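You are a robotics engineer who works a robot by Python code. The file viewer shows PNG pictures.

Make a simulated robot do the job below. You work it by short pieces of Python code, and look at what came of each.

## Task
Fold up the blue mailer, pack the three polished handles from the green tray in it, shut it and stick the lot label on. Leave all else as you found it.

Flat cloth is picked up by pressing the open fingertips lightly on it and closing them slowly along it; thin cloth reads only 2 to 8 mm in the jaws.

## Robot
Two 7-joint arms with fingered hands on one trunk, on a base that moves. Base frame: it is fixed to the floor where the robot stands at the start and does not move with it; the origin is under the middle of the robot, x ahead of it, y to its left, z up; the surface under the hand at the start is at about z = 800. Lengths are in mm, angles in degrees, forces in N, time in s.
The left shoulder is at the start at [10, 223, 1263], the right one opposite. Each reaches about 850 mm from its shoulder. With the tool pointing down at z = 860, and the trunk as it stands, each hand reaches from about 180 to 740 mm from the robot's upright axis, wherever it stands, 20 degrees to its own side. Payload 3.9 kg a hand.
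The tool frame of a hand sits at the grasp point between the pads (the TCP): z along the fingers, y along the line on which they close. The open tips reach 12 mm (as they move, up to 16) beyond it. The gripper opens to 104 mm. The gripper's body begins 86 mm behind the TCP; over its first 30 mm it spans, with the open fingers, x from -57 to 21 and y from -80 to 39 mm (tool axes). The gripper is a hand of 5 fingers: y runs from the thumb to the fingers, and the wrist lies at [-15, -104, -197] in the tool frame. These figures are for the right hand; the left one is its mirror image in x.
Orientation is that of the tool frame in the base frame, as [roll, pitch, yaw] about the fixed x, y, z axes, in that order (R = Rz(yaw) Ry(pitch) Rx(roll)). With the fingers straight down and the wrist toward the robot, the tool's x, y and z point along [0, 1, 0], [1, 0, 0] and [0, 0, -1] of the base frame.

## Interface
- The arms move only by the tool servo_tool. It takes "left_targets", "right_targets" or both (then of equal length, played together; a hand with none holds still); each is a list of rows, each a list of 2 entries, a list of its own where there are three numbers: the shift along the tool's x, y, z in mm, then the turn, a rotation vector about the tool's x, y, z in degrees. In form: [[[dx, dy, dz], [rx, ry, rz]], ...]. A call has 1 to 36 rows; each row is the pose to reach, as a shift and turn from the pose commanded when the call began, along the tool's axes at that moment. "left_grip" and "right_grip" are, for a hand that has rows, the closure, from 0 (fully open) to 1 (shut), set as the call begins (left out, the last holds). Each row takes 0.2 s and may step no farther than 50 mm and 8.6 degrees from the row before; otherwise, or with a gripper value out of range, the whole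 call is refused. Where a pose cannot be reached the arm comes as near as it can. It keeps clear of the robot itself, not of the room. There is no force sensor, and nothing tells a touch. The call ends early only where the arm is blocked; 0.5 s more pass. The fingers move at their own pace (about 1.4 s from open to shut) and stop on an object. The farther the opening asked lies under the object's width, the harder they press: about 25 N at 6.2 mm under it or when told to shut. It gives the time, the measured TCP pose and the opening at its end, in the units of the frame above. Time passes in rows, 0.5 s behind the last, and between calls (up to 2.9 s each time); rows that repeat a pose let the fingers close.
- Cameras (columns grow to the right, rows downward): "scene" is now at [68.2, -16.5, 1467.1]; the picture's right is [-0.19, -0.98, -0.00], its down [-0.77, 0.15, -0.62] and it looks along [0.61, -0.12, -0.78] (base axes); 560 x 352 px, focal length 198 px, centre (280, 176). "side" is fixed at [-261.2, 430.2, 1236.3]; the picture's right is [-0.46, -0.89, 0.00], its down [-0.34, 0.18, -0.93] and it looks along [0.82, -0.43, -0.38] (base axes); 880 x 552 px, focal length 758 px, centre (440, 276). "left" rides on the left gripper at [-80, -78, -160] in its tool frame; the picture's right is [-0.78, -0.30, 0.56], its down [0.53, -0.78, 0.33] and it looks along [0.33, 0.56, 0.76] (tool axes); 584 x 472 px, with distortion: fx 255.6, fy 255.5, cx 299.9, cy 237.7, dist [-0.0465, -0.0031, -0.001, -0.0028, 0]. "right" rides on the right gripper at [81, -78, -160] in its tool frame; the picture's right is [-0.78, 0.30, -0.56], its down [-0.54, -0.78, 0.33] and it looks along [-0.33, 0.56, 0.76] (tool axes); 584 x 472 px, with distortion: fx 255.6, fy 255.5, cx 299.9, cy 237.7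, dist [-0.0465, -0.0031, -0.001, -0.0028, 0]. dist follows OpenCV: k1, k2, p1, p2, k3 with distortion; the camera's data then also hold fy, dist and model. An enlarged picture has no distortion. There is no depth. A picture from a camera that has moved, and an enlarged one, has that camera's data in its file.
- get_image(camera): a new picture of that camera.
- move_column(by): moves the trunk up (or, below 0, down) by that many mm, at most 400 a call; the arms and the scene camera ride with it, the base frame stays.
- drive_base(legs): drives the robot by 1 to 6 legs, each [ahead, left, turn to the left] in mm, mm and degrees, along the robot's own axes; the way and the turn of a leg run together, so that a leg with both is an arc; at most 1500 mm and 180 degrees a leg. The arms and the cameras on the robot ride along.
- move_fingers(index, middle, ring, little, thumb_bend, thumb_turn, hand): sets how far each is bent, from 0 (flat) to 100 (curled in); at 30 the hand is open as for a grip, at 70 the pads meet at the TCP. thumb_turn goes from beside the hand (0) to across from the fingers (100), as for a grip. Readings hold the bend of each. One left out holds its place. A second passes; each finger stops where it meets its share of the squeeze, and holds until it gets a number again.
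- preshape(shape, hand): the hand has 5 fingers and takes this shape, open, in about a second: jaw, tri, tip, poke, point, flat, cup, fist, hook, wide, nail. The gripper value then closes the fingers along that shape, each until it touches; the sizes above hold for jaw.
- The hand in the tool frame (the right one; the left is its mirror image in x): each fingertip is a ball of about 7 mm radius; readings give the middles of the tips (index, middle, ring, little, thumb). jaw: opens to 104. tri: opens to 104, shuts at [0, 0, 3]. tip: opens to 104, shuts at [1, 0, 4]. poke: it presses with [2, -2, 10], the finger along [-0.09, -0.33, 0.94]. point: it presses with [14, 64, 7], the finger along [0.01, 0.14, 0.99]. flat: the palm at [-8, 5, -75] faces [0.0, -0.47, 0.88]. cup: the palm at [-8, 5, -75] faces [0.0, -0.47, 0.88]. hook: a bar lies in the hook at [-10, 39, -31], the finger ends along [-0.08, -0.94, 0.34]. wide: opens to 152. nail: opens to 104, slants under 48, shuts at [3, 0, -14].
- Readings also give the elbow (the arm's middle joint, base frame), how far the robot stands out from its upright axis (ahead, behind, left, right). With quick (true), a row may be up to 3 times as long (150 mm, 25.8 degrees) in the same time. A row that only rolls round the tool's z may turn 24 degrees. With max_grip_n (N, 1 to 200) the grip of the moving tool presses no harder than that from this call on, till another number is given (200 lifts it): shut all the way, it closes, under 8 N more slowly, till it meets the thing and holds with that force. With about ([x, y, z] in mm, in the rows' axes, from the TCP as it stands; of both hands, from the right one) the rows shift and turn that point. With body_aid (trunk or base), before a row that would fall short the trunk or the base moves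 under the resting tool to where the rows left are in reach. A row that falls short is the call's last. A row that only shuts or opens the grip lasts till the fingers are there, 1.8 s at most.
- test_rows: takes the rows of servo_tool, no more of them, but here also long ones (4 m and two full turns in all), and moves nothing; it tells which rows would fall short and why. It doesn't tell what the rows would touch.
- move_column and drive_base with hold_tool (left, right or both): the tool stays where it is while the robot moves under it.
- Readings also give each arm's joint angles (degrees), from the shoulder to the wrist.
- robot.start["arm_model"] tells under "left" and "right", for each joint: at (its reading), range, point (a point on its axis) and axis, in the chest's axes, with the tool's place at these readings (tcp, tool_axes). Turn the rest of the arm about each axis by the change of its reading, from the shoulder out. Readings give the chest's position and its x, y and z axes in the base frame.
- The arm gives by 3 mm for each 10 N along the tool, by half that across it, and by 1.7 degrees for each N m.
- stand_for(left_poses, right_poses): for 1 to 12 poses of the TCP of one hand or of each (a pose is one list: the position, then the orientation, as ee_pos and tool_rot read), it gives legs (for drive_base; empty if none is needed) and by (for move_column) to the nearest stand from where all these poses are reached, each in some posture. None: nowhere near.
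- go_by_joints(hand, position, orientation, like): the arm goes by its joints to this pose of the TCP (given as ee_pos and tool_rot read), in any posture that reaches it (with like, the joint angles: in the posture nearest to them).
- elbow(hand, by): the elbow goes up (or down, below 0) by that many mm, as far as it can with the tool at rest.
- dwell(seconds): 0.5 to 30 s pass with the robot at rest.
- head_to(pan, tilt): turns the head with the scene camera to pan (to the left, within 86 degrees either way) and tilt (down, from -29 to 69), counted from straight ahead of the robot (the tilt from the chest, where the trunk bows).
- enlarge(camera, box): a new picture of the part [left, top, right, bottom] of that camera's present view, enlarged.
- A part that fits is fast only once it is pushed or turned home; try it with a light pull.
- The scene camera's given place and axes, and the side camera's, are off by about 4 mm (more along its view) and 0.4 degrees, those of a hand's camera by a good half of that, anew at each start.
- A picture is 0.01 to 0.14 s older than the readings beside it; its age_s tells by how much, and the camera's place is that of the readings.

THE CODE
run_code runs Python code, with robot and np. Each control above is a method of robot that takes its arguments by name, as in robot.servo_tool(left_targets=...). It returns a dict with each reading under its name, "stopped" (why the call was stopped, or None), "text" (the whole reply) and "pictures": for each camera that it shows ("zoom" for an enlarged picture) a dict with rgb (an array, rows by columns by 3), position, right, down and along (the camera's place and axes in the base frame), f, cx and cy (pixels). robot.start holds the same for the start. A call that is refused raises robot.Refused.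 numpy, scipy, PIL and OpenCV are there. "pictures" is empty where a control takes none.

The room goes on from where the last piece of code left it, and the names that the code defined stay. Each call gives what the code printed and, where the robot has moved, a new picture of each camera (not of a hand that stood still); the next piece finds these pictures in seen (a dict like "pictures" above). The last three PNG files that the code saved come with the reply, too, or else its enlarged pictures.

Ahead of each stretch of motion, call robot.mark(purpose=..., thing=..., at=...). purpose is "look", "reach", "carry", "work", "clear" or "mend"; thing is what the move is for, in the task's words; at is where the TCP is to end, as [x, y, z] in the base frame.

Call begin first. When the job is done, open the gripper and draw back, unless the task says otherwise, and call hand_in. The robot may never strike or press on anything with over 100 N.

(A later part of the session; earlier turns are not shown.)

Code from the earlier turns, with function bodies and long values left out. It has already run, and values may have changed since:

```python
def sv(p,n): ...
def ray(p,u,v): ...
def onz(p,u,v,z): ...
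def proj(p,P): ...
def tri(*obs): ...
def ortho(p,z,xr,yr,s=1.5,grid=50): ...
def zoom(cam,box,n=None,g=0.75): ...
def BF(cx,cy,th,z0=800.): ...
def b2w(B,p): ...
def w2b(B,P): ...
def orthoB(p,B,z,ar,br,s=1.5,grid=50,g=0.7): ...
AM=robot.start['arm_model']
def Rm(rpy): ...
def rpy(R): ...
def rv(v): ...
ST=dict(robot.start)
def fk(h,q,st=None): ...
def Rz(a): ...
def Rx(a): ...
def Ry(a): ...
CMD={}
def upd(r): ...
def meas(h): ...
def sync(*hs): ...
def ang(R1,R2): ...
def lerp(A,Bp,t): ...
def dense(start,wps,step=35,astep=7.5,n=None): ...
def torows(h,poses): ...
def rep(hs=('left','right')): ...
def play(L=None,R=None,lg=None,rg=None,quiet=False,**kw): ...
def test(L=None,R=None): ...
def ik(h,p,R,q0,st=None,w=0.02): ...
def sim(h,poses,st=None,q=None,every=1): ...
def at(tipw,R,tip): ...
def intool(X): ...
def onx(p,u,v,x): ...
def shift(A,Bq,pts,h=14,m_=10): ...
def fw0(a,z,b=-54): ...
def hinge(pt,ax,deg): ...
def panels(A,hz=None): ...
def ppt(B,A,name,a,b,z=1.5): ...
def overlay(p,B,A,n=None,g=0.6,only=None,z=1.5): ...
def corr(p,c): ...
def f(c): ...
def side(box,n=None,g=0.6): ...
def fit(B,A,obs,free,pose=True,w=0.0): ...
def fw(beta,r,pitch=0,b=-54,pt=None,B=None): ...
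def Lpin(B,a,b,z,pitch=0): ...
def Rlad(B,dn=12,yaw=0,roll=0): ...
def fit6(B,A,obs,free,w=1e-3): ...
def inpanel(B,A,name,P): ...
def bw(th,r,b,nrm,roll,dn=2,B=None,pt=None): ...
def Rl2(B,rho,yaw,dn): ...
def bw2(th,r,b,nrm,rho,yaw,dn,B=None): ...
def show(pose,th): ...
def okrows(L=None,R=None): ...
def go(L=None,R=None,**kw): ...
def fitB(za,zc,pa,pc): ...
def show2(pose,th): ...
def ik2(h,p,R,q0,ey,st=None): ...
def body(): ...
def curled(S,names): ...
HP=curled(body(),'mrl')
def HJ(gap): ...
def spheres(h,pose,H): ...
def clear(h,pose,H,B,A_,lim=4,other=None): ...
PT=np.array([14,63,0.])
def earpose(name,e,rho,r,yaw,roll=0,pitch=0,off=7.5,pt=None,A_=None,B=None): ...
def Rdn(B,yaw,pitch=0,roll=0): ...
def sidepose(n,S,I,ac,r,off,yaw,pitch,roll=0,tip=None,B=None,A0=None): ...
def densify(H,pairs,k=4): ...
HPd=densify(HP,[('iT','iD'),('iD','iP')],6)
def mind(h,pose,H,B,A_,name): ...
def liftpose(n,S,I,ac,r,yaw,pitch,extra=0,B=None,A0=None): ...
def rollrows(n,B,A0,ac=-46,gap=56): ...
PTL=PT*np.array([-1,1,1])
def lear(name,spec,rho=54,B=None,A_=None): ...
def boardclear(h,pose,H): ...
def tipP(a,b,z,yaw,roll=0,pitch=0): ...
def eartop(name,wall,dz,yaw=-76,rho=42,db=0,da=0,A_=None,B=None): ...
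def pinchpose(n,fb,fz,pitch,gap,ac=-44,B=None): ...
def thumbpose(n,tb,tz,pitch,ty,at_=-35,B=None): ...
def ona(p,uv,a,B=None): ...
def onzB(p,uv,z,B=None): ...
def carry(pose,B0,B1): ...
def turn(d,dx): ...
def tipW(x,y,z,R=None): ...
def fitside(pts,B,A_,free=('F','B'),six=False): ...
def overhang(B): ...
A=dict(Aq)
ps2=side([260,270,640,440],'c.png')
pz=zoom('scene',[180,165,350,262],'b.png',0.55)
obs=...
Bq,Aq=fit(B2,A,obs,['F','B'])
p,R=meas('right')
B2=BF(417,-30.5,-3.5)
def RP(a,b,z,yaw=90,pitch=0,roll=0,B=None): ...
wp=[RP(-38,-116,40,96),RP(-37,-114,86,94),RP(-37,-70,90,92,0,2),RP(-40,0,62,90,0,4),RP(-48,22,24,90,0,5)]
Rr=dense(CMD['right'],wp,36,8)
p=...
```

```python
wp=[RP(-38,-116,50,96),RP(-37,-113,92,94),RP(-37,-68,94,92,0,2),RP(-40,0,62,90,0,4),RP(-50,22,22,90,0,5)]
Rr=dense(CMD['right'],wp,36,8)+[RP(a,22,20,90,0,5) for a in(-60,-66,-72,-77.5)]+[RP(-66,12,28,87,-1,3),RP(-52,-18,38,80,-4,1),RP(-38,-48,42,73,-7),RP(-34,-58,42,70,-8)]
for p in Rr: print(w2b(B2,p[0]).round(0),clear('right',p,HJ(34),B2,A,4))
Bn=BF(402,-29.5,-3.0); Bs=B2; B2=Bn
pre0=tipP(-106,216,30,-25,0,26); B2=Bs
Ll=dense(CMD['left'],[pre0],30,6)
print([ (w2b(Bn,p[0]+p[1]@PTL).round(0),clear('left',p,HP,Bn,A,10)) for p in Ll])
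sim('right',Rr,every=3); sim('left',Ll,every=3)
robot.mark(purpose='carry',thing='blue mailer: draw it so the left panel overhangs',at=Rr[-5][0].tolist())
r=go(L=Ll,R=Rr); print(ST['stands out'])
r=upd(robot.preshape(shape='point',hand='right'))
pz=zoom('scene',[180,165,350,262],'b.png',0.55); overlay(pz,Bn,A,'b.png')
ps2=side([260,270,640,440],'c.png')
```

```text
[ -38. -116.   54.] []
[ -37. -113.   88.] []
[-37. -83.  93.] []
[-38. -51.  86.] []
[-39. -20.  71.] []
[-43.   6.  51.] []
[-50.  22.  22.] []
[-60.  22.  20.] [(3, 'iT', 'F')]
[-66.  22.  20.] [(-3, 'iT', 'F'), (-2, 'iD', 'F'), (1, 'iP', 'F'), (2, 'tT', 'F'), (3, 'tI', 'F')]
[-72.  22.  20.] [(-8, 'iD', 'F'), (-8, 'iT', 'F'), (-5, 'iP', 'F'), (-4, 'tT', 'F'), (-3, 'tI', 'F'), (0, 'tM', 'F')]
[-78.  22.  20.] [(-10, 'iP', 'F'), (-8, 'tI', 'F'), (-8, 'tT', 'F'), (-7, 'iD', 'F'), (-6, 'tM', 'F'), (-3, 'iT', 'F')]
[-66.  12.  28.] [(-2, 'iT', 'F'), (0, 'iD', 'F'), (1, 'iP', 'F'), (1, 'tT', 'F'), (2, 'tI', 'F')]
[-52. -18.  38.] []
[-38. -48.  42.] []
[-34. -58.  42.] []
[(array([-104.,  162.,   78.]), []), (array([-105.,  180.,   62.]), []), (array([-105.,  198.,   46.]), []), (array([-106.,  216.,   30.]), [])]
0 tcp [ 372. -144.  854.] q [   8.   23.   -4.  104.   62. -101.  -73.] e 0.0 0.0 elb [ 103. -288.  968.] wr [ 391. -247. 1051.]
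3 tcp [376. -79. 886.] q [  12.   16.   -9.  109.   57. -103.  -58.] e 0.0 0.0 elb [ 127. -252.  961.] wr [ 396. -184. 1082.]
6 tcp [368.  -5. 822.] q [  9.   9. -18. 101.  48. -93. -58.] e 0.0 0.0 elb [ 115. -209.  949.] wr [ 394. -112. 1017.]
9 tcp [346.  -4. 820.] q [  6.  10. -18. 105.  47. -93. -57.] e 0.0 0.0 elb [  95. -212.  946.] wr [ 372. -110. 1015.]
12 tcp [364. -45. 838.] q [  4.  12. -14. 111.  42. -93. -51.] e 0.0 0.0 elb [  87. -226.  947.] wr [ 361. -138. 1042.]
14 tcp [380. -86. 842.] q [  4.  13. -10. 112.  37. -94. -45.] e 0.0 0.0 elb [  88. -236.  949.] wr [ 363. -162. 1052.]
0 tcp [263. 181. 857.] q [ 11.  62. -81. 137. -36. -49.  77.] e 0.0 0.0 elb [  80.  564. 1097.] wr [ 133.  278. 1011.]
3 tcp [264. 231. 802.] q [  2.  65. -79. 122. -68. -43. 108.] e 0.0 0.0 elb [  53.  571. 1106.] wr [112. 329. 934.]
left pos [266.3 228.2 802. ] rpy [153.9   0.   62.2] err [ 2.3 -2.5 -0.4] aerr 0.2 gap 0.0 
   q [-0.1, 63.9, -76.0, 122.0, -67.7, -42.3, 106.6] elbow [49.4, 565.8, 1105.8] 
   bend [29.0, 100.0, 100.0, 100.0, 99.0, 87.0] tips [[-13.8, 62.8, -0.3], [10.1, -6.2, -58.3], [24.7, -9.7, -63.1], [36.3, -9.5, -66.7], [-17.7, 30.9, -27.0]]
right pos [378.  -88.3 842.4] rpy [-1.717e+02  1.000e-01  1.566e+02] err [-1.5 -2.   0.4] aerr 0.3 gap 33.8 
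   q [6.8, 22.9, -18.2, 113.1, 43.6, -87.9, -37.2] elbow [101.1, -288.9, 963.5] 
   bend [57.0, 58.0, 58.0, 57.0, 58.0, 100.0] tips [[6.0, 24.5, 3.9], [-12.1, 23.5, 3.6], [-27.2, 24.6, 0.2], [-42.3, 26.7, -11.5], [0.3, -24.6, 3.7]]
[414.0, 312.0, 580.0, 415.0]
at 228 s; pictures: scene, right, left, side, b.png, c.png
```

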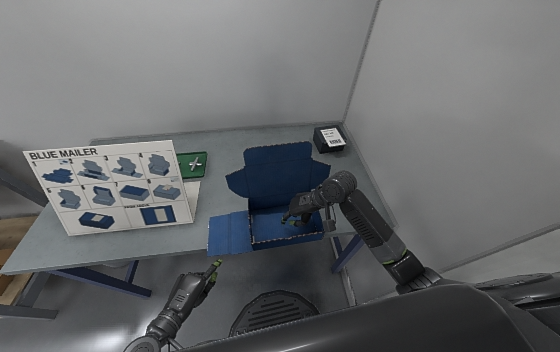

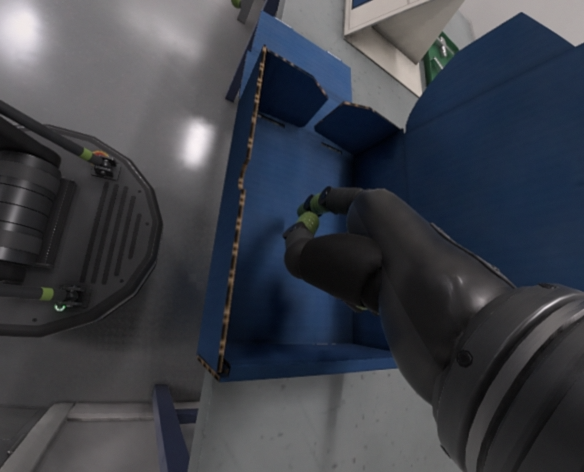

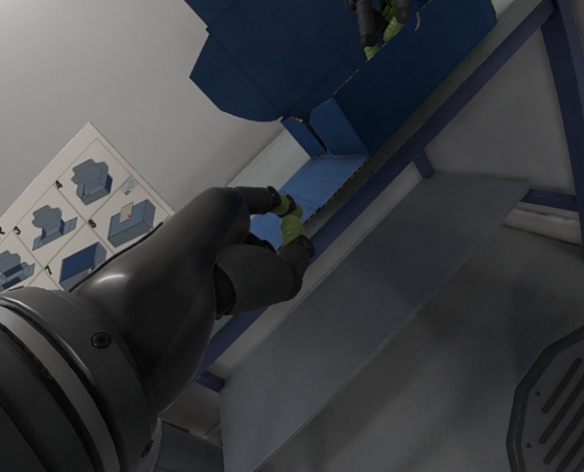

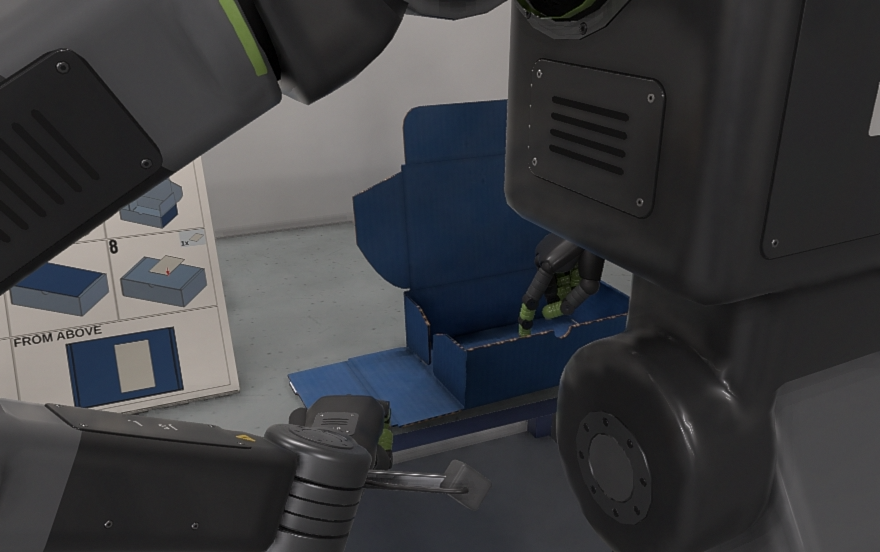

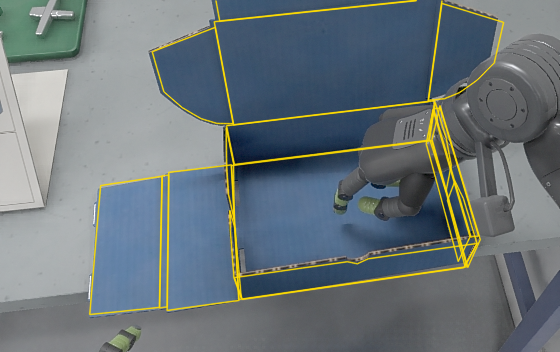

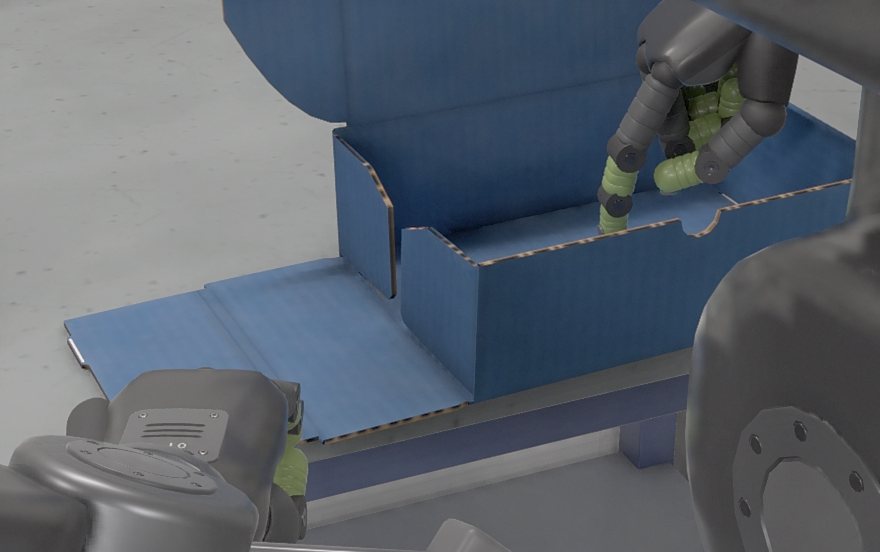

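```python
obs=[(ps2,n,pt,np.array(uv,float)) for n,pt,uv in[('Sl',(-77.5,118,1.5),(468,404)),('F',(-148,114.5,1.5),(480,265)),('Sl',(-77.5,189,1.5),(323,442)),('Sl',(77.5,189,1.5),(205,286)),('Sl',(77.5,118,1.5),(338,258)),('Il',(71,264.5,1.5),(64,323)),('B',(148,114.5,1.5),(334,131)),('eBl',(79.5,187,1.5),(393,296)),('eFl',(-129,187,1.5),(403,230)),('F',(-148,10,1.5),(681,220)),('F',(-148,-10,1.5),(720,210))]]+[(pz,n,pt,np.array(uv,float)) for n,pt,uv in[('F',(-148,-114.5,1.5),(478,239)),('Il',(71,264.5,1.5),(98,186)),('Il',(-71,264.5,1.5),(88,316)),('fll',(269,168.5,1.5),(149,49)),('lid',(297,107,1.5),(214,20))]]
Bq,Aq=fit(Bn,A,obs,['F','B','eFl','eBl','fll']); overhang(Bq)
B2=Bq; A=dict(Aq)
def tipR(a,b,z,yaw,roll=0,pitch=0): return at(b2w(B2,[a,b,z]),Rdn(B2,yaw,pitch,roll),PT)
holdR=tipR(-8,6,1,70,0,-8)
Rh=[tipR(-9,6,22,70,0,-8),tipR(-8,6,11,70,0,-8),tipR(-8,6,5,70,0,-8),holdR]
print(w2b(B2,CMD['right'][0]+CMD['right'][1]@PT),clear('right',Rh[1],HP,B2,A,8))
othR=('right',holdR,HP)
pre=[sidepose('l',0,0,-94,34,14,20,38,tip=PT)[0]]
p,A_,off,w=liftpose('l',0,0,-66,36,20,38,extra=6); pre.append(p)
lift=[]
for s in [(0,0,-66,36,20,38),(15,0,-65,36,21,38),(35,4,-63,38,27,38),(52,10,-60,40,38,37),(64,13,-57,42,47,35),(76,18,-54,44,57,32),(88,32,-50,45,69,27)]:
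    p,A_,off,w=liftpose('l',*s); lift.append(p); print(s,off,w,w2b(B2,p[0]+p[1]@PTL).round(0),clear('left',p,HP,B2,A_,5,othR),boardclear('left',p,HP))
L1=dense(CMD['left'],pre,24,7.5); L2=dense(pre[-1],lift,22,7.5)
for p in L1: print(w2b(B2,p[0]+p[1]@PTL).round(0),clear('left',p,HPd,B2,A,6))
q=sim('left',L1+L2,every=3)
```

```text
B [403.1 -29.6] -2.27 {'F': 87.6, 'B': 83.1, 'eBr': 90.0, 'lid': -0.5, 'flr': 12.5, 'eFr': 90.0, 'Sr': 90.0, 'Ir': 180.0, 'Dr': 0.0, 'eBl': 88.9, 'eFl': 88.7, 'tuck': 0.4, 'fll': -0.5, 'Sl': 0.7} res mm [-0.6, 0.4, -0.7, -0.3, -0.8, -0.6, 0.4, -0.1, -1.9, 0.9, -0.3, -0.9, -1.0, -1.5, 0.4, 1.7, -0.1, -0.6, -0.0, -0.4, -1.2, 0.5, -0.8, 1.1, 2.0, 1.8, 2.9, 0.9, 2.1, 0.2, -1.1, -0.5]
-118 [ 326.5 -144.6  800. ] overhang 15.3
118 [335.9  91.2 800. ] overhang 24.1
232 [340.4 205.1 800. ] overhang 28.4
[-11.81523869   5.58535109  33.23209464] [(0, 'iT', 'base'), (4, 'iT', 'table')]
(0, 0, -66, 36, 20, 38) 18.5 iD [-66. 232. -18.] [(0, 'iD', 'Il')] (141, 'lP')
(15, 0, -65, 36, 21, 38) 17.5 iD [-65. 234.  13.] [(0, 'iD', 'Il')] (139, 'iT')
(35, 4, -63, 38, 27, 38) 13.5 iD [-63. 222.  59.] [(0, 'iD', 'Il')] (147, 'lP')
(52, 10, -60, 40, 38, 37) 7.5 iT [-60. 193.  95.] [(0, 'iT', 'Il'), (1, 'iD', 'Il')] (156, 'lP')
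(64, 13, -57, 42, 47, 35) 7.5 iT [-57. 171. 112.] [(0, 'iT', 'Il')] (159, 'lD')
(76, 18, -54, 44, 57, 32) 7.5 iT [-54. 142. 123.] [(0, 'iT', 'Il')] (165, 'lD')
(88, 32, -50, 45, 69, 27) 7.5 iT [-50. 105. 124.] [(0, 'iT', 'Il')] (176, 'lT')
[-100.  222.   13.] []
[-96. 227.  -3.] []
[-86. 231. -17.] []
[-66. 232. -24.] [(6, 'iDiP1', 'Il')]
0 tcp [269. 233. 781.] q [ -1.  60. -77. 115. -79. -45. 117.] e 0.0 0.0 elb [  43.  560. 1085.] wr [104. 329. 898.]
3 tcp [306. 237. 737.] q [  1.  51. -78.  97. -92. -50. 133.] e 0.0 0.0 elb [  52.  528. 1044.] wr [123. 328. 828.]
6 tcp [310. 235. 797.] q [  3.  60. -76. 111. -87. -46. 126.] e 0.0 0.0 elb [  56.  558. 1083.] wr [134. 339. 888.]
9 tcp [320. 212. 852.] q [ 10.  67. -75. 120. -86. -31. 125.] e 0.0 0.0 elb [  72.  578. 1120.] wr [172. 350. 946.]
12 tcp [339. 170. 889.] q [ 26.  66. -75. 122. -80.  -4. 125.] e 0.0 0.0 elb [ 112.  578. 1132.] wr [ 250.  343. 1000.]
14 tcp [353. 135. 896.] q [ 52.  60. -95. 118. -78.   5. 129.] e 0.0 0.0 elb [ 185.  558. 1151.] wr [ 308.  312. 1024.]
at 228 s; pictures: none, as the robot has not moved
```

```python
G=45; ty=-(G/2+7.5)
def leftroll(B,A0):
    out=[]
    for S,I,r_,yaw,pitch,g in [(89,36,45,72,26,88),(90,44,45,76,25,72),(90,55,45,80,24,57),(90,68,45,84,22,G),(90,80,45,88,20,G)]:
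        p,A_=sidepose('l',S,I,-42,r_,7.5,yaw,pitch,tip=(6,g/2+7.5,4),B=B,A0=A0); out.append((p,g,A_))
    for tb,tz,pitch,I in[(123,64,16,95),(121,61,12,105),(120.5,59,8,113),(120.5,56,4,120),(120.5,53,0,127),(120.5,49,-3,133),(120.7,46,-5,137)]:
        out.append((thumbpose('l',tb,tz,pitch,ty,-35,B),G,dict(A0,Sl=90,Il=I)))
    return out
LR=leftroll(B2,A)
for p,g,A_ in LR: print(A_['Il'],w2b(B2,p[0]).round(0),'finger',w2b(B2,p[0]+p[1]@[-6,g/2+7.5,4]).round(0),'thumb',w2b(B2,p[0]+p[1]@np.array([0,-g/2-7.5,2.5])).round(0),clear('left',p,HJ(g),B2,A_,3,othR))
q2=sim('left',[p for p,_,_ in LR],q=q,every=2)
print(AM['left']['range'])
test(L=L1+L2+[p for p,_,_ in LR])
```

```text
36 [-51. 147. 104.] finger [-42.  99. 123.] thumb [-65. 190.  79.] [(0, 'iT', 'Il')]
44 [-46. 132. 105.] finger [-42.  91. 119.] thumb [-55. 169.  84.] [(0, 'iT', 'Il'), (3, 'mT', 'Il')]
55 [-42. 118. 103.] finger [-42.  83. 114.] thumb [-48. 150.  86.] [(0, 'iT', 'Il'), (2, 'mT', 'Il')]
68 [-39. 105.  98.] finger [-42.  76. 105.] thumb [-42. 132.  84.] [(0, 'iT', 'Il'), (1, 'mT', 'Il')]
80 [-37. 100.  90.] finger [-42.  71.  96.] thumb [-38. 128.  77.] [(0, 'iT', 'Il'), (0, 'mT', 'Il'), (0, 'tT', 'Sl'), (0, 'tT', 'Tl')]
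95 [-35.  95.  74.] finger [-41.  65.  79.] thumb [-35. 123.  64.] [(-6, 'tT', 'Sl'), (-5, 'iT', 'Il'), (-5, 'mT', 'Il'), (-3, 'tT', 'eFl'), (-1, 'rT', 'Il'), (2, 'tT', 'Tl')]
105 [-35.  92.  69.] finger [-41.  62.  72.] thumb [-35. 121.  61.] [(-8, 'tT', 'Sl'), (-5, 'tT', 'eFl'), (-2, 'iT', 'Il'), (-2, 'mT', 'Il'), (0, 'tI', 'Tl'), (1, 'rT', 'Il')]
113 [-35.  91.  65.] finger [-41.  61.  66.] thumb [-35. 120.  59.] [(-8, 'tT', 'Sl'), (-6, 'tT', 'eFl'), (-3, 'tI', 'Tl'), (-2, 'tI', 'Sl'), (-1, 'iT', 'Il'), (-1, 'mT', 'Il')]
120 [-35.  91.  60.] finger [-41.  61.  58.] thumb [-35. 120.  56.] [(-8, 'tT', 'Sl'), (-6, 'tT', 'eFl'), (-5, 'tI', 'Sl'), (-5, 'tI', 'Tl'), (-1, 'tI', 'eFl'), (0, 'iT', 'Il')]
127 [-35.  90.  55.] finger [-41.  60.  51.] thumb [-35. 120.  53.] [(-8, 'tI', 'Sl'), (-8, 'tT', 'Sl'), (-7, 'tI', 'Tl'), (-6, 'tT', 'eFl'), (-4, 'tI', 'eFl'), (0, 'tI', 'Il')]
133 [-35.  90.  50.] finger [-41.  61.  44.] thumb [-35. 121.  49.] [(-9, 'tI', 'Sl'), (-8, 'tT', 'Sl'), (-7, 'tI', 'eFl'), (-6, 'tI', 'Tl'), (-5, 'tT', 'eFl'), (1, 'iT', 'Il')]
137 [-35.  91.  46.] finger [-41.  61.  39.] thumb [-35. 121.  46.] [(-10, 'tI', 'Sl'), (-8, 'tT', 'Sl'), (-7, 'tI', 'eFl'), (-5, 'tT', 'eFl'), (-4, 'tI', 'Tl'), (2, 'iT', 'Il')]
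0 tcp [358. 119. 904.] q [ 57.  57. -98. 117. -81.   8. 135.] e 0.0 0.0 elb [ 206.  549. 1156.] wr [ 323.  297. 1035.]
2 tcp [366.  90. 903.] q [ 57.  50. -93. 112. -74.  18. 127.] e 0.0 0.0 elb [ 232.  523. 1141.] wr [ 357.  266. 1040.]
4 tcp [370.  72. 890.] q [ 59.  43. -93. 106. -72.  27. 123.] e 0.0 0.0 elb [ 258.  496. 1134.] wr [ 386.  238. 1039.]
6 tcp [372.  64. 869.] q [  65.   38. -100.  103.  -83.   29.  136.] e 0.0 0.0 elb [ 286.  470. 1146.] wr [ 393.  206. 1041.]
8 tcp [372.  62. 860.] q [  69.   33. -103.  103.  -94.   32.  151.] e 0.0 0.0 elb [ 306.  450. 1158.] wr [ 391.  180. 1050.]
10 tcp [372.  62. 850.] q [  71.   29. -106.  102. -101.   38.  159.] e 0.0 0.0 elb [ 319.  429. 1162.] wr [ 391.  156. 1052.]
11 tcp [372.  62. 846.] q [  71.   28. -106.  101. -102.   39.  161.] e 0.0 0.0 elb [ 323.  422. 1163.] wr [ 390.  149. 1051.]
[[-66.0, 170.0], [-23.0, 147.0], [-147.0, 147.0], [2.0, 144.0], [-164.0, 164.0], [-115.0, 115.0], [-172.0, 172.0]]
every row is in reach
left fingertips at the last pose, as now bent (base frame): [[356.0, -1.0, 840.0], [383.0, 63.0, 904.0], [398.0, 65.0, 909.0], [410.0, 64.0, 913.0], [353.0, 29.0, 870.0]]
at 228 s; pictures: scene, side
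```

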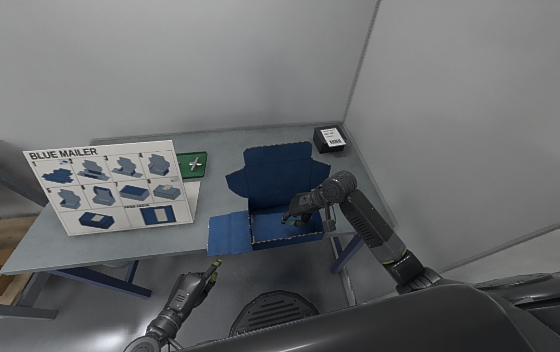

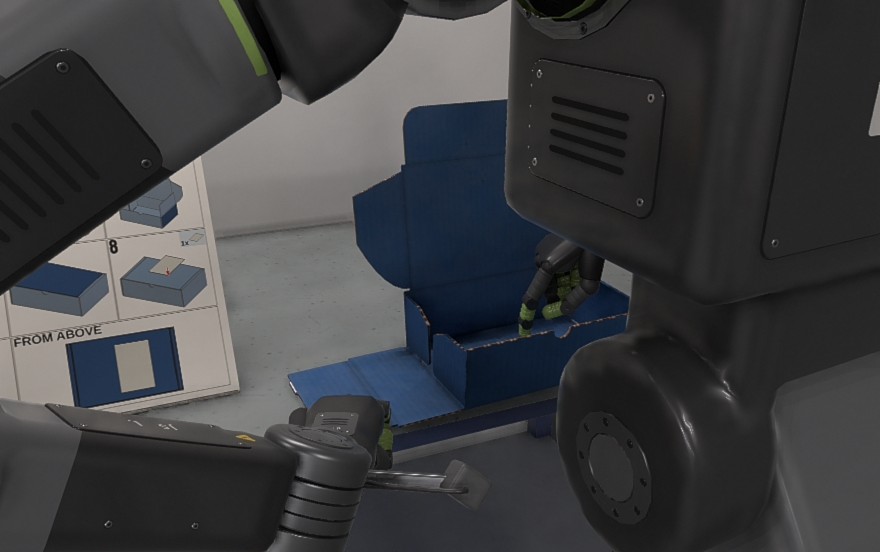

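```python
robot.mark(purpose='work',thing='left side wall of the blue mailer',at=L2[-1][0].tolist())
r=go(L=L1+L2,R=Rh); print(ST['stands out'])
At=dict(A,Sl=88,Il=32)
pz=zoom('scene',[180,165,350,262],'b.png',0.55); overlay(pz,B2,At,'b.png')
ps2=side([330,220,640,440],'c.png'); overlay(ps2,B2,At,'c.png')
```

```text
left pos [353.6 132.2 896. ] rpy [ 1.525e+02 -1.000e-01  1.880e+01] err [ 1.  -2.4  0.3] aerr 0.5 gap 0.0 
   q [55.2, 59.9, -99.0, 118.3, -62.8, 3.5, 114.6] elbow [193.8, 554.6, 1157.5] 
   bend [29.0, 100.0, 100.0, 100.0, 99.0, 87.0] tips [[-13.8, 62.8, -0.3], [10.1, -6.2, -58.3], [24.7, -9.7, -63.1], [36.3, -9.5, -66.7], [-17.7, 30.9, -27.0]]
right pos [385.5 -88.5 815.7] rpy [-1.734e+02  1.000e-01  1.577e+02] err [ 0.8 -2.2  5.9] aerr 1.4 gap 0.0 
   q [5.8, 22.8, -18.6, 108.3, 44.6, -82.5, -41.7] elbow [96.4, -284.7, 960.5] 
   bend [29.0, 100.0, 100.0, 100.0, 99.0, 87.0] tips [[14.3, 62.7, 0.0], [-10.0, -6.6, -57.8], [-24.8, -10.5, -62.3], [-37.1, -10.5, -67.5], [17.6, 30.6, -26.3]]
[420.0, 313.0, 566.0, 415.0]
at 232 s; pictures: scene, right, left, side, b.png, c.png
```

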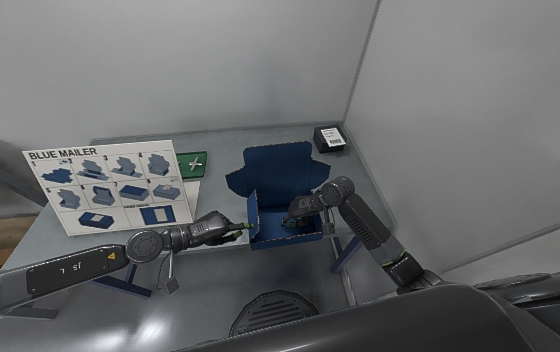

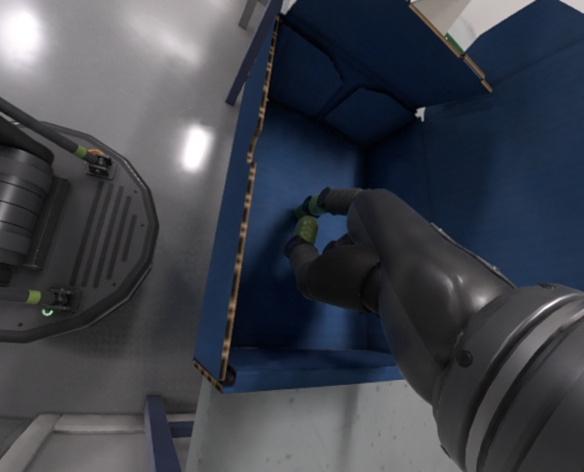

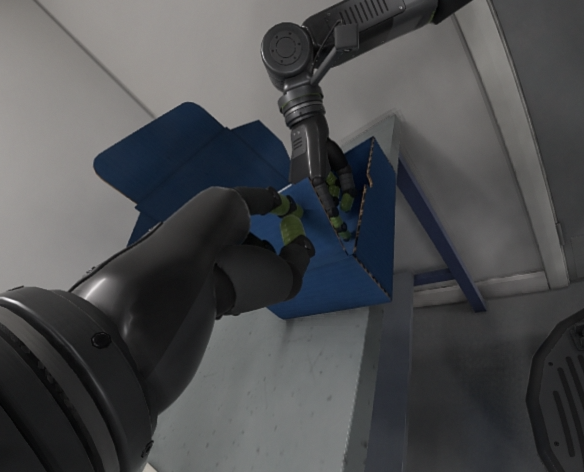

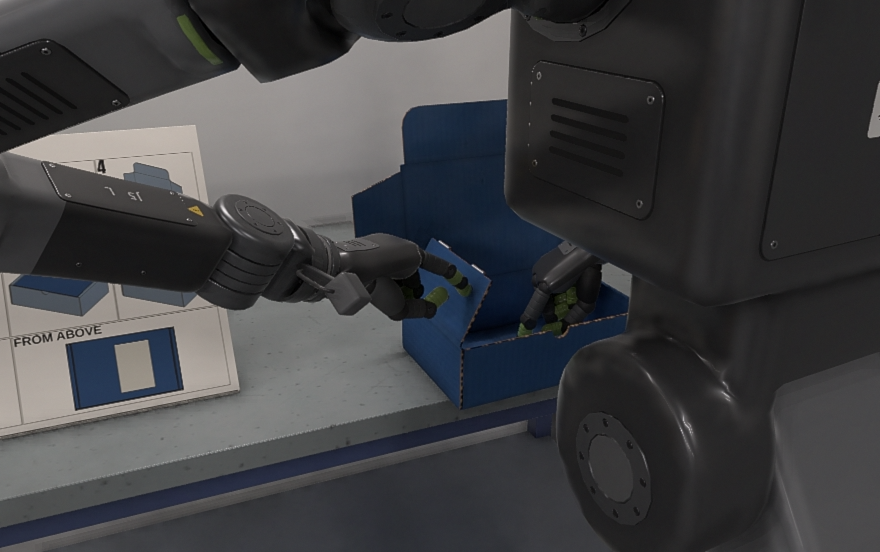

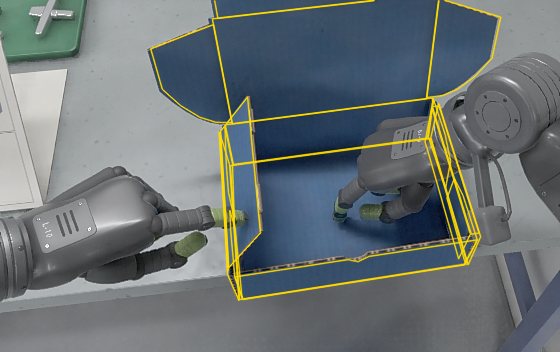

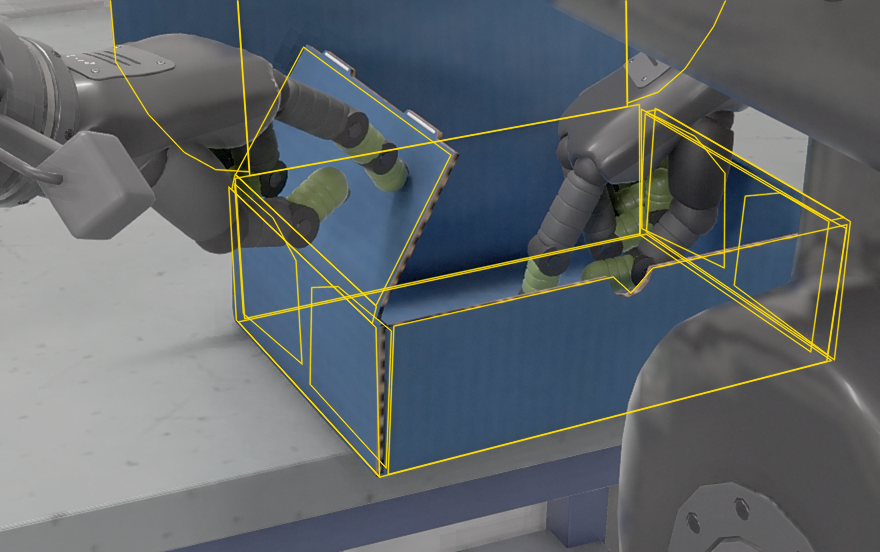

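```python
robot.mark(purpose='work',thing='left inner wall of the blue mailer',at=LR[7][0][0].tolist())
r=upd(robot.preshape(shape='jaw',hand='left'))
L3=[p for p,_,_ in LR[:5]]+[thumbpose('l',tb,tz,pitch,ty,-35) for tb,tz,pitch in[(126,67,17),(124,62,13),(123,60,9)]]
r=go(L=L3,lg=0.567); rep(['right'])
p,R=meas('left'); print([w2b(B2,p+R@t).round(1).tolist() for t in ST['left_fingertips']])
pl=zoom('left',[300,200,400,300],'a.png',0.42)
ps2=side([400,290,540,420],'c.png',0.5)
pr=zoom('right',[240,0,460,170],'b.png',0.42)
```

```text
left pos [372.9  57.4 878. ] rpy [ 1.711e+02 -1.000e-01 -2.300e+00] err [ 1.  -8.1 11. ] aerr 0.1 gap 42.1 
   q [83.9, 31.1, -122.1, 104.7, -69.8, 15.3, 136.0] elbow [334.1, 434.2, 1222.4] 
   bend [52.0, 53.0, 53.0, 53.0, 57.0, 100.0] tips [[-6.7, 30.8, 4.0], [11.0, 29.5, 3.8], [26.7, 30.1, 0.3], [43.3, 31.9, -11.5], [-3.2, -18.4, 1.3]]
right pos [384.4 -87.6 815.5] rpy [-1.734e+02 -1.000e-01  1.578e+02] err [-0.3 -1.3  5.7] aerr 1.4 gap 0.0 
   q [6.1, 22.6, -18.8, 107.9, 44.7, -82.7, -41.8] elbow [97.0, -285.1, 961.0] 
   bend [28.0, 100.0, 100.0, 100.0, 99.0, 87.0] tips [[14.8, 64.7, -1.8], [-10.0, -6.6, -57.8], [-24.8, -10.5, -62.3], [-37.1, -10.5, -67.5], [17.6, 30.6, -26.3]]
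[[-40.4, 54.7, 78.8], [-22.7, 56.0, 78.8], [-7.0, 55.9, 82.4], [9.6, 55.9, 94.4], [-36.9, 103.7, 73.9]]
at 236 s; pictures: scene, left, side, a.png, c.png, b.png
```

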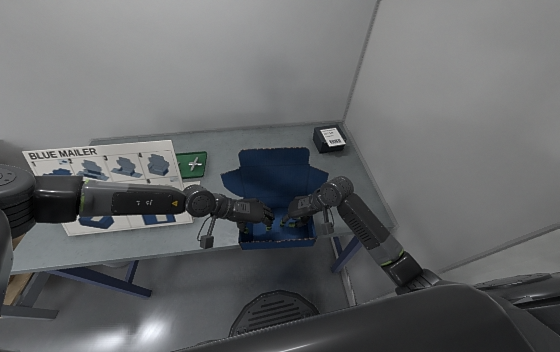

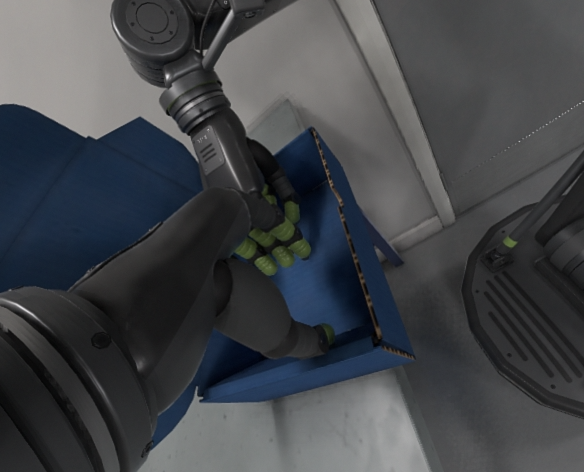

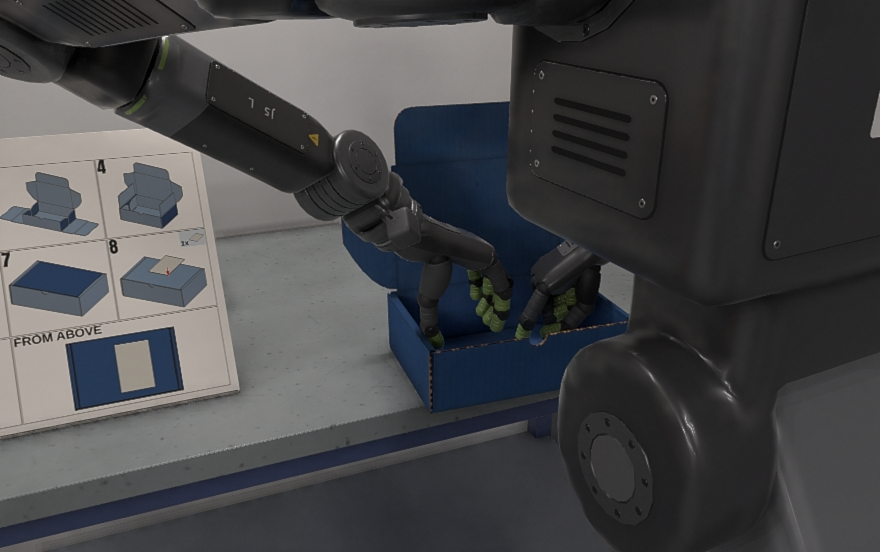

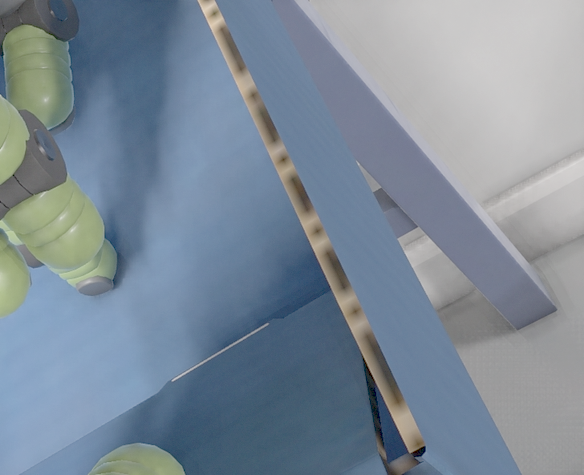

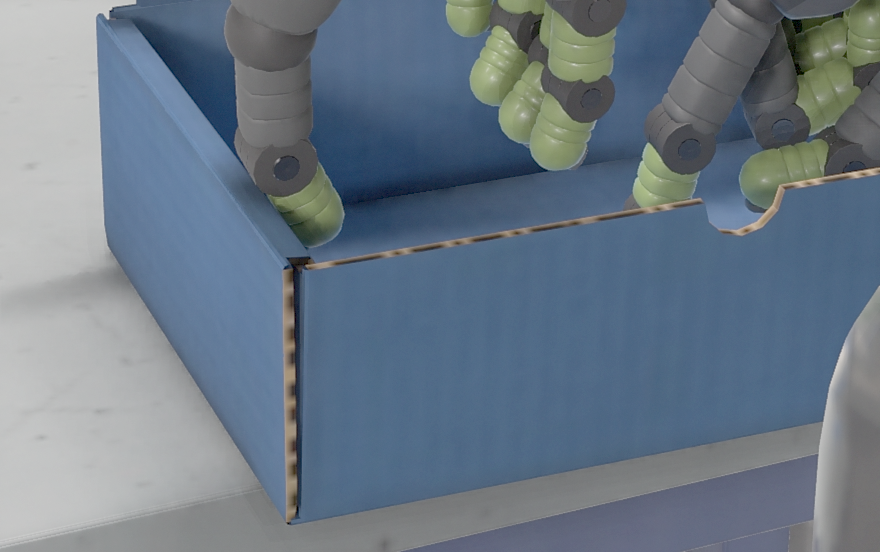

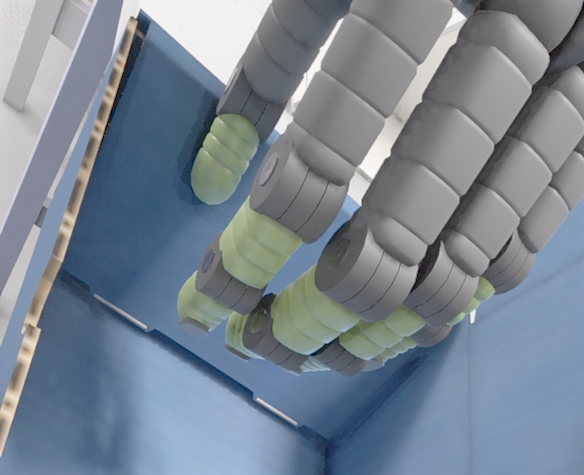

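```python
pm,Rm_=meas('left'); pc,Rc=CMD['left']
Lu=[((pm+pc)/2+[0,-3,5],Rc),(pm+[0,-2,8],Rc),(pm+[0,4,20],Rc),(pm+[0,20,26],Rc)]
robot.mark(purpose='mend',thing='left inner wall of the blue mailer',at=Lu[-1][0].tolist())
r=go(L=Lu); rep(['right'])
ps2=side([350,250,640,440],'c.png',0.55)
pz=zoom('scene',[200,140,350,262],'b.png',0.55)
pl=robot.get_image(camera='left')['pictures']['left']
```

```text
left pos [373.1  76.8 904.6] rpy [170.9   0.   -2.3] err [ 0.2 -0.6  0.6] aerr 0.1 gap 45.2 
   q [87.4, 35.4, -121.4, 109.1, -69.2, 17.8, 136.2] elbow [321.2, 459.5, 1239.5] 
   bend [52.0, 53.0, 53.0, 53.0, 52.0, 100.0] tips [[-6.7, 30.8, 4.0], [11.0, 29.5, 3.8], [26.7, 30.1, 0.3], [43.3, 31.9, -11.5], [0.0, -30.7, 3.3]]
right pos [386.4 -85.6 817.6] rpy [-173.6   -0.2  157.8] err [1.7 0.7 7.8] aerr 1.6 gap 95.9 
   q [6.1, 22.6, -18.6, 108.3, 44.9, -82.8, -41.6] elbow [95.2, -285.5, 959.7] 
   bend [31.0, 100.0, 100.0, 100.0, 99.0, 87.0] tips [[13.1, 59.4, 0.9], [-10.0, -6.6, -57.8], [-24.8, -10.5, -62.3], [-37.1, -10.5, -67.5], [17.6, 30.6, -26.3]]
at 237 s; pictures: scene, right, left, side, c.png, b.png
```

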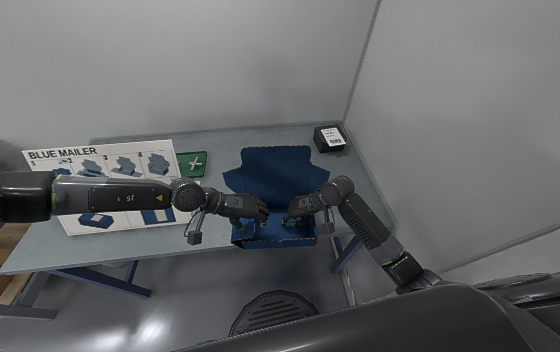

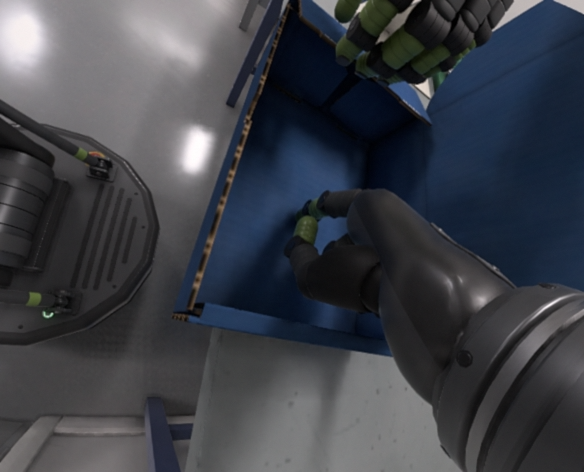

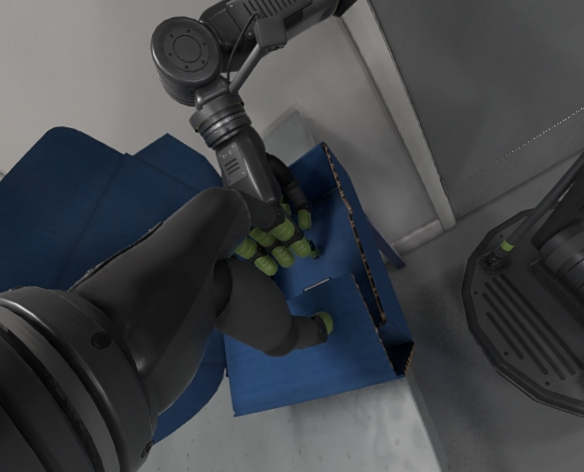

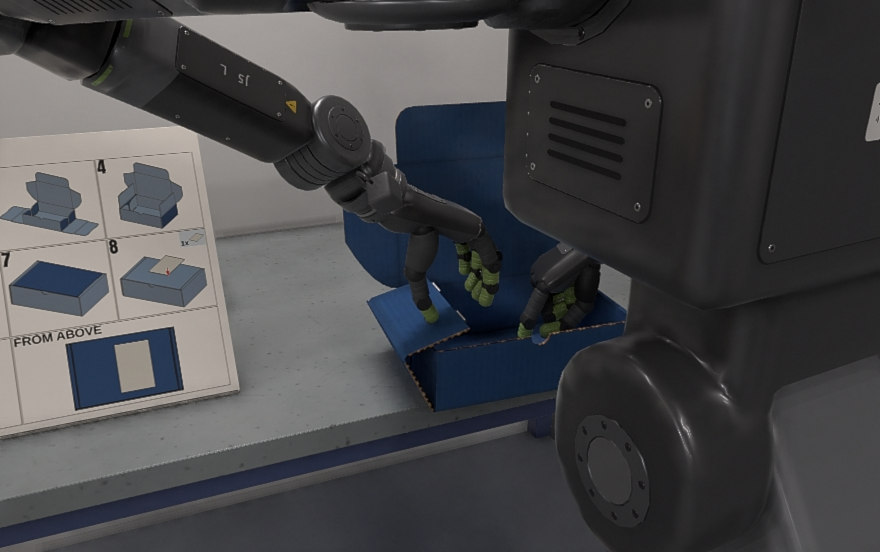

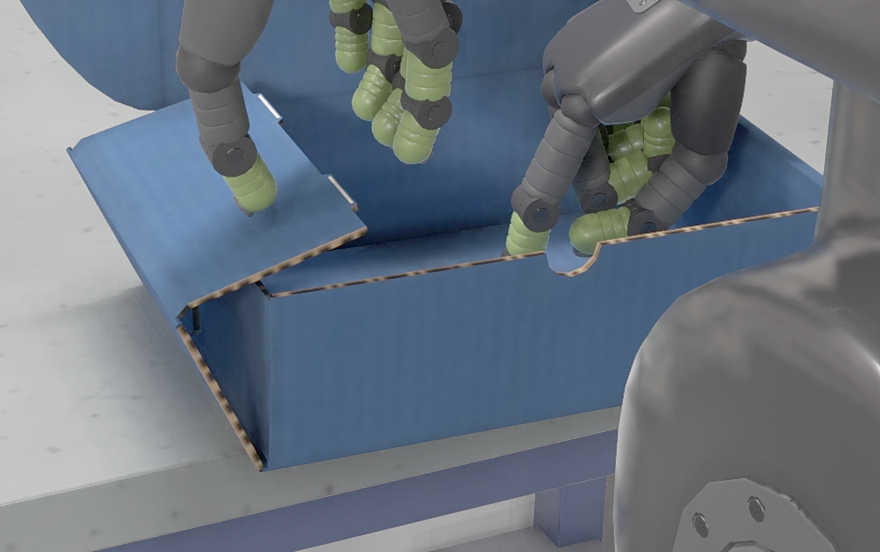

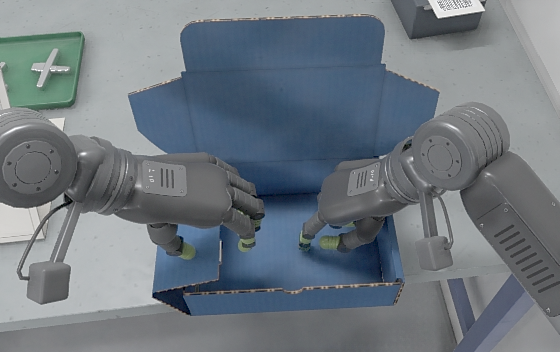

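```python
obs=[(ps2,n,pt,np.array(uv,float)) for n,pt,uv in[('Sl',(-77.5,118,1.5),(261,467)),('F',(-148,114.5,1.5),(272,295)),('Sl',(-77.5,189,1.5),(180,326)),('Sl',(77.5,189,1.5),(69,152)),('Il',(-71,264.5,1.5),(366,231)),('Il',(-73.5,196.5,1.5),(191,306)),('Il',(71,264.5,0),(240,83)),('F',(-148,10,1.5),(545,252)),('F',(-148,-10,1.5),(599,243))]]+[(pz,n,pt,np.array(uv,float)) for n,pt,uv in[('F',(-148,-114.5,1.5),(401,283)),('F',(-148,114.5,1.5),(185,293)),('Sl',(-77.5,118,1.5),(189,314)),('Sr',(-77.5,-118,1.5),(393,305)),('Sl',(-77.5,189,1.5),(153,295)),('Il',(-71,264.5,1.5),(218,279)),('fll',(269,168.5,1.5),(128,94)),('lid',(297,107,1.5),(183,71)),('lid',(297,-107,1.5),(386,65))]]
Bq,Aq=fit(B2,dict(A,Sl=63,Il=105,Dl=5),obs,['F','B','Sl','Il','Dl','fll']); overlay(ps2,Bq,Aq,'c.png')
for h in('left','right'):
    p,R=meas(h); print([w2b(Bq,p+R@t).round(1).tolist() for t in ST[h+'_fingertips']])
for pt in[('Sl',0,189,0),('Il',0,196.5,0),('Il',0,240,0),('Il',0,264.5,0)]: print(pt,w2b(Bq,ppt(Bq,Aq,*pt)).round(1))
```

```text
B [401.9  -8.7] -8.36 {'F': 87.7, 'B': 84.3, 'eBr': 90.0, 'lid': -0.5, 'flr': 12.5, 'eFr': 90.0, 'Sr': 90.0, 'Ir': 180.0, 'Dr': 0.0, 'eBl': 88.9, 'eFl': 88.7, 'tuck': 0.4, 'fll': 1.7, 'Sl': 65.0, 'Il': 100.8, 'Dl': 34.4} res mm [-1.4, 0.8, -0.7, -0.4, -2.1, -0.5, -1.6, -1.0, -0.2, -0.2, -0.5, -0.7, -0.2, -0.7, -0.5, -1.0, -2.0, -0.7, 0.2, 0.9, -0.8, 1.2, 1.4, 1.3, 3.0, -0.1, 0.2, 1.0, 2.6, -0.2, 1.0, 0.2, -0.2, 0.6, 0.4, -0.7]
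[[-44.3, 48.8, 105.5], [-26.8, 52.0, 105.5], [-11.2, 53.6, 109.1], [5.3, 55.5, 121.0], [-44.1, 110.0, 96.5]]
[[-2.8, -18.0, 10.1], [5.7, -80.9, 75.7], [19.3, -87.7, 80.6], [31.4, -90.1, 85.7], [-13.2, -41.8, 40.4]]
('Sl', 0, 189, 0) [ -0.  150.   65.6]
('Il', 0, 196.5, 0) [ -0.  142.   72.5]
('Il', 0, 240, 0) [-0.  99.9 83.1]
('Il', 0, 264.5, 0) [-0.  76.1 89.1]
at 237 s; pictures: c.png
```

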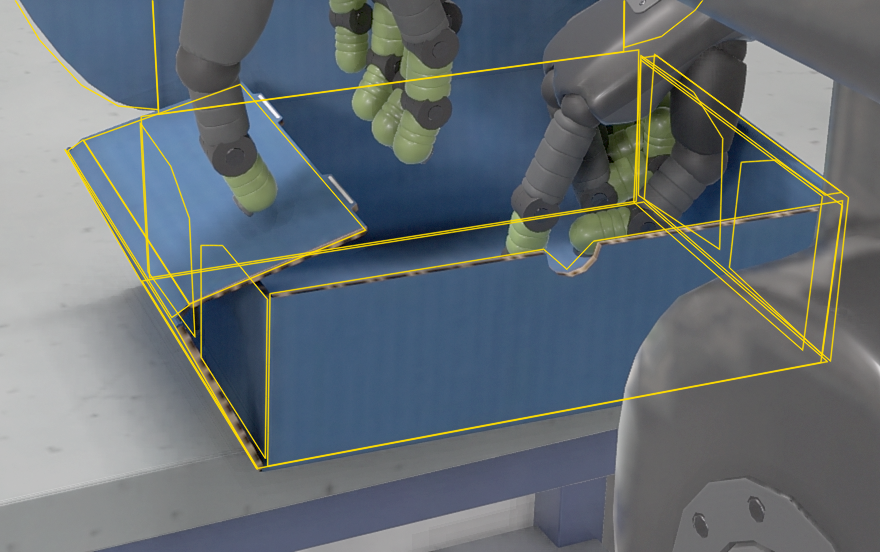

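```python
B2=Bq; A=dict(Aq,Dl=5); ty=-30.5
othR=('right',meas('right'),HP)
spec=[(140,93,16,65,101),(166,82,24,65,101),(173,63,31,65,101),(162,54,34,65,101),(150,54,29,70,103),(139,56,23,78,106),(130,58,17,86,109),(125,59,12,90,112),(123,59,9,90,114)]
L4=[]
for i,(tb,tz,pitch,S,I) in enumerate(spec):
    p=thumbpose('l',tb,tz,pitch,ty,-36); 
    if i==0: p=(p[0],Rz(3)@p[1])
    L4.append(p); print(S,I,'finger',w2b(B2,p[0]+p[1]@[-6,30,4]).round(0),clear('left',p,HJ(45),B2,dict(A,Sl=S,Il=I),4,othR),boardclear('left',p,HJ(45)))
print([round(ang(a[1],b[1]),1) for a,b in zip([CMD['left']]+L4,L4)])
sim('left',L4,every=2)
```

```text
65 101 finger [-40.  81. 108.] [] (129, 'w2')
65 101 finger [-42. 110. 105.] [] (98, 'w2')
65 101 finger [-42. 120.  93.] [(4, 'iT', 'Il'), (4, 'mT', 'Il')] (76, 'w2')
65 101 finger [-42. 111.  86.] [(-5, 'iT', 'Il'), (-5, 'mT', 'Il'), (-1, 'rT', 'Il')] (68, 'w2')
70 103 finger [-42.  96.  82.] [(-8, 'iT', 'Il'), (-8, 'mT', 'Il'), (-4, 'rT', 'Il'), (1, 'tT', 'Sl')] (78, 'w2')
78 106 finger [-42.  83.  78.] [(-5, 'iT', 'Il'), (-5, 'mT', 'Il'), (-2, 'rT', 'Il'), (-2, 'tT', 'Sl'), (4, 'tI', 'Sl')] (91, 'w2')
86 109 finger [-42.  72.  74.] [(-3, 'tT', 'Sl'), (-1, 'iT', 'Il'), (-1, 'mT', 'Il'), (2, 'rT', 'Il'), (3, 'tI', 'Sl'), (3, 'tI', 'Tl')] (107, 'w2')
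90 112 finger [-42.  65.  70.] [(-4, 'tT', 'Sl'), (-2, 'tT', 'eFl'), (1, 'iT', 'Il'), (1, 'mT', 'Il'), (2, 'tI', 'Sl'), (2, 'tI', 'Tl')] (121, 'w2')
90 114 finger [-42.  63.  67.] [(-6, 'tT', 'Sl'), (-4, 'tT', 'eFl'), (0, 'tI', 'Sl'), (0, 'tI', 'Tl'), (1, 'iT', 'Il'), (1, 'mT', 'Il')] (129, 'w2')
[np.float64(7.6), np.float64(8.5), np.float64(7.0), np.float64(3.0), np.float64(5.0), np.float64(6.0), np.float64(6.0), np.float64(5.0), np.float64(3.0)]
0 tcp [382. 107. 904.] q [  74.   45. -106.  104.  -55.   30.  110.] e 0.0 0.0 elb [ 278.  502. 1188.] wr [ 412.  259. 1064.]
2 tcp [388. 143. 881.] q [ 54.  49. -88.  91. -34.  47.  77.] e 0.0 0.0 elb [ 232.  518. 1127.] wr [430. 330. 996.]
4 tcp [384. 120. 871.] q [ 56.  46. -91.  92. -36.  42.  80.] e 0.0 0.0 elb [ 244.  506. 1124.] wr [426. 302. 993.]
6 tcp [381.  97. 869.] q [  69.   41. -105.   98.  -50.   31.  100.] e 0.0 0.0 elb [ 284.  486. 1163.] wr [ 419.  251. 1027.]
8 tcp [380.  89. 866.] q [  79.   35. -116.  100.  -58.   26.  115.] e 0.0 0.0 elb [ 314.  460. 1199.] wr [ 414.  219. 1045.]
at 237 s; pictures: none, as the robot has not moved
```

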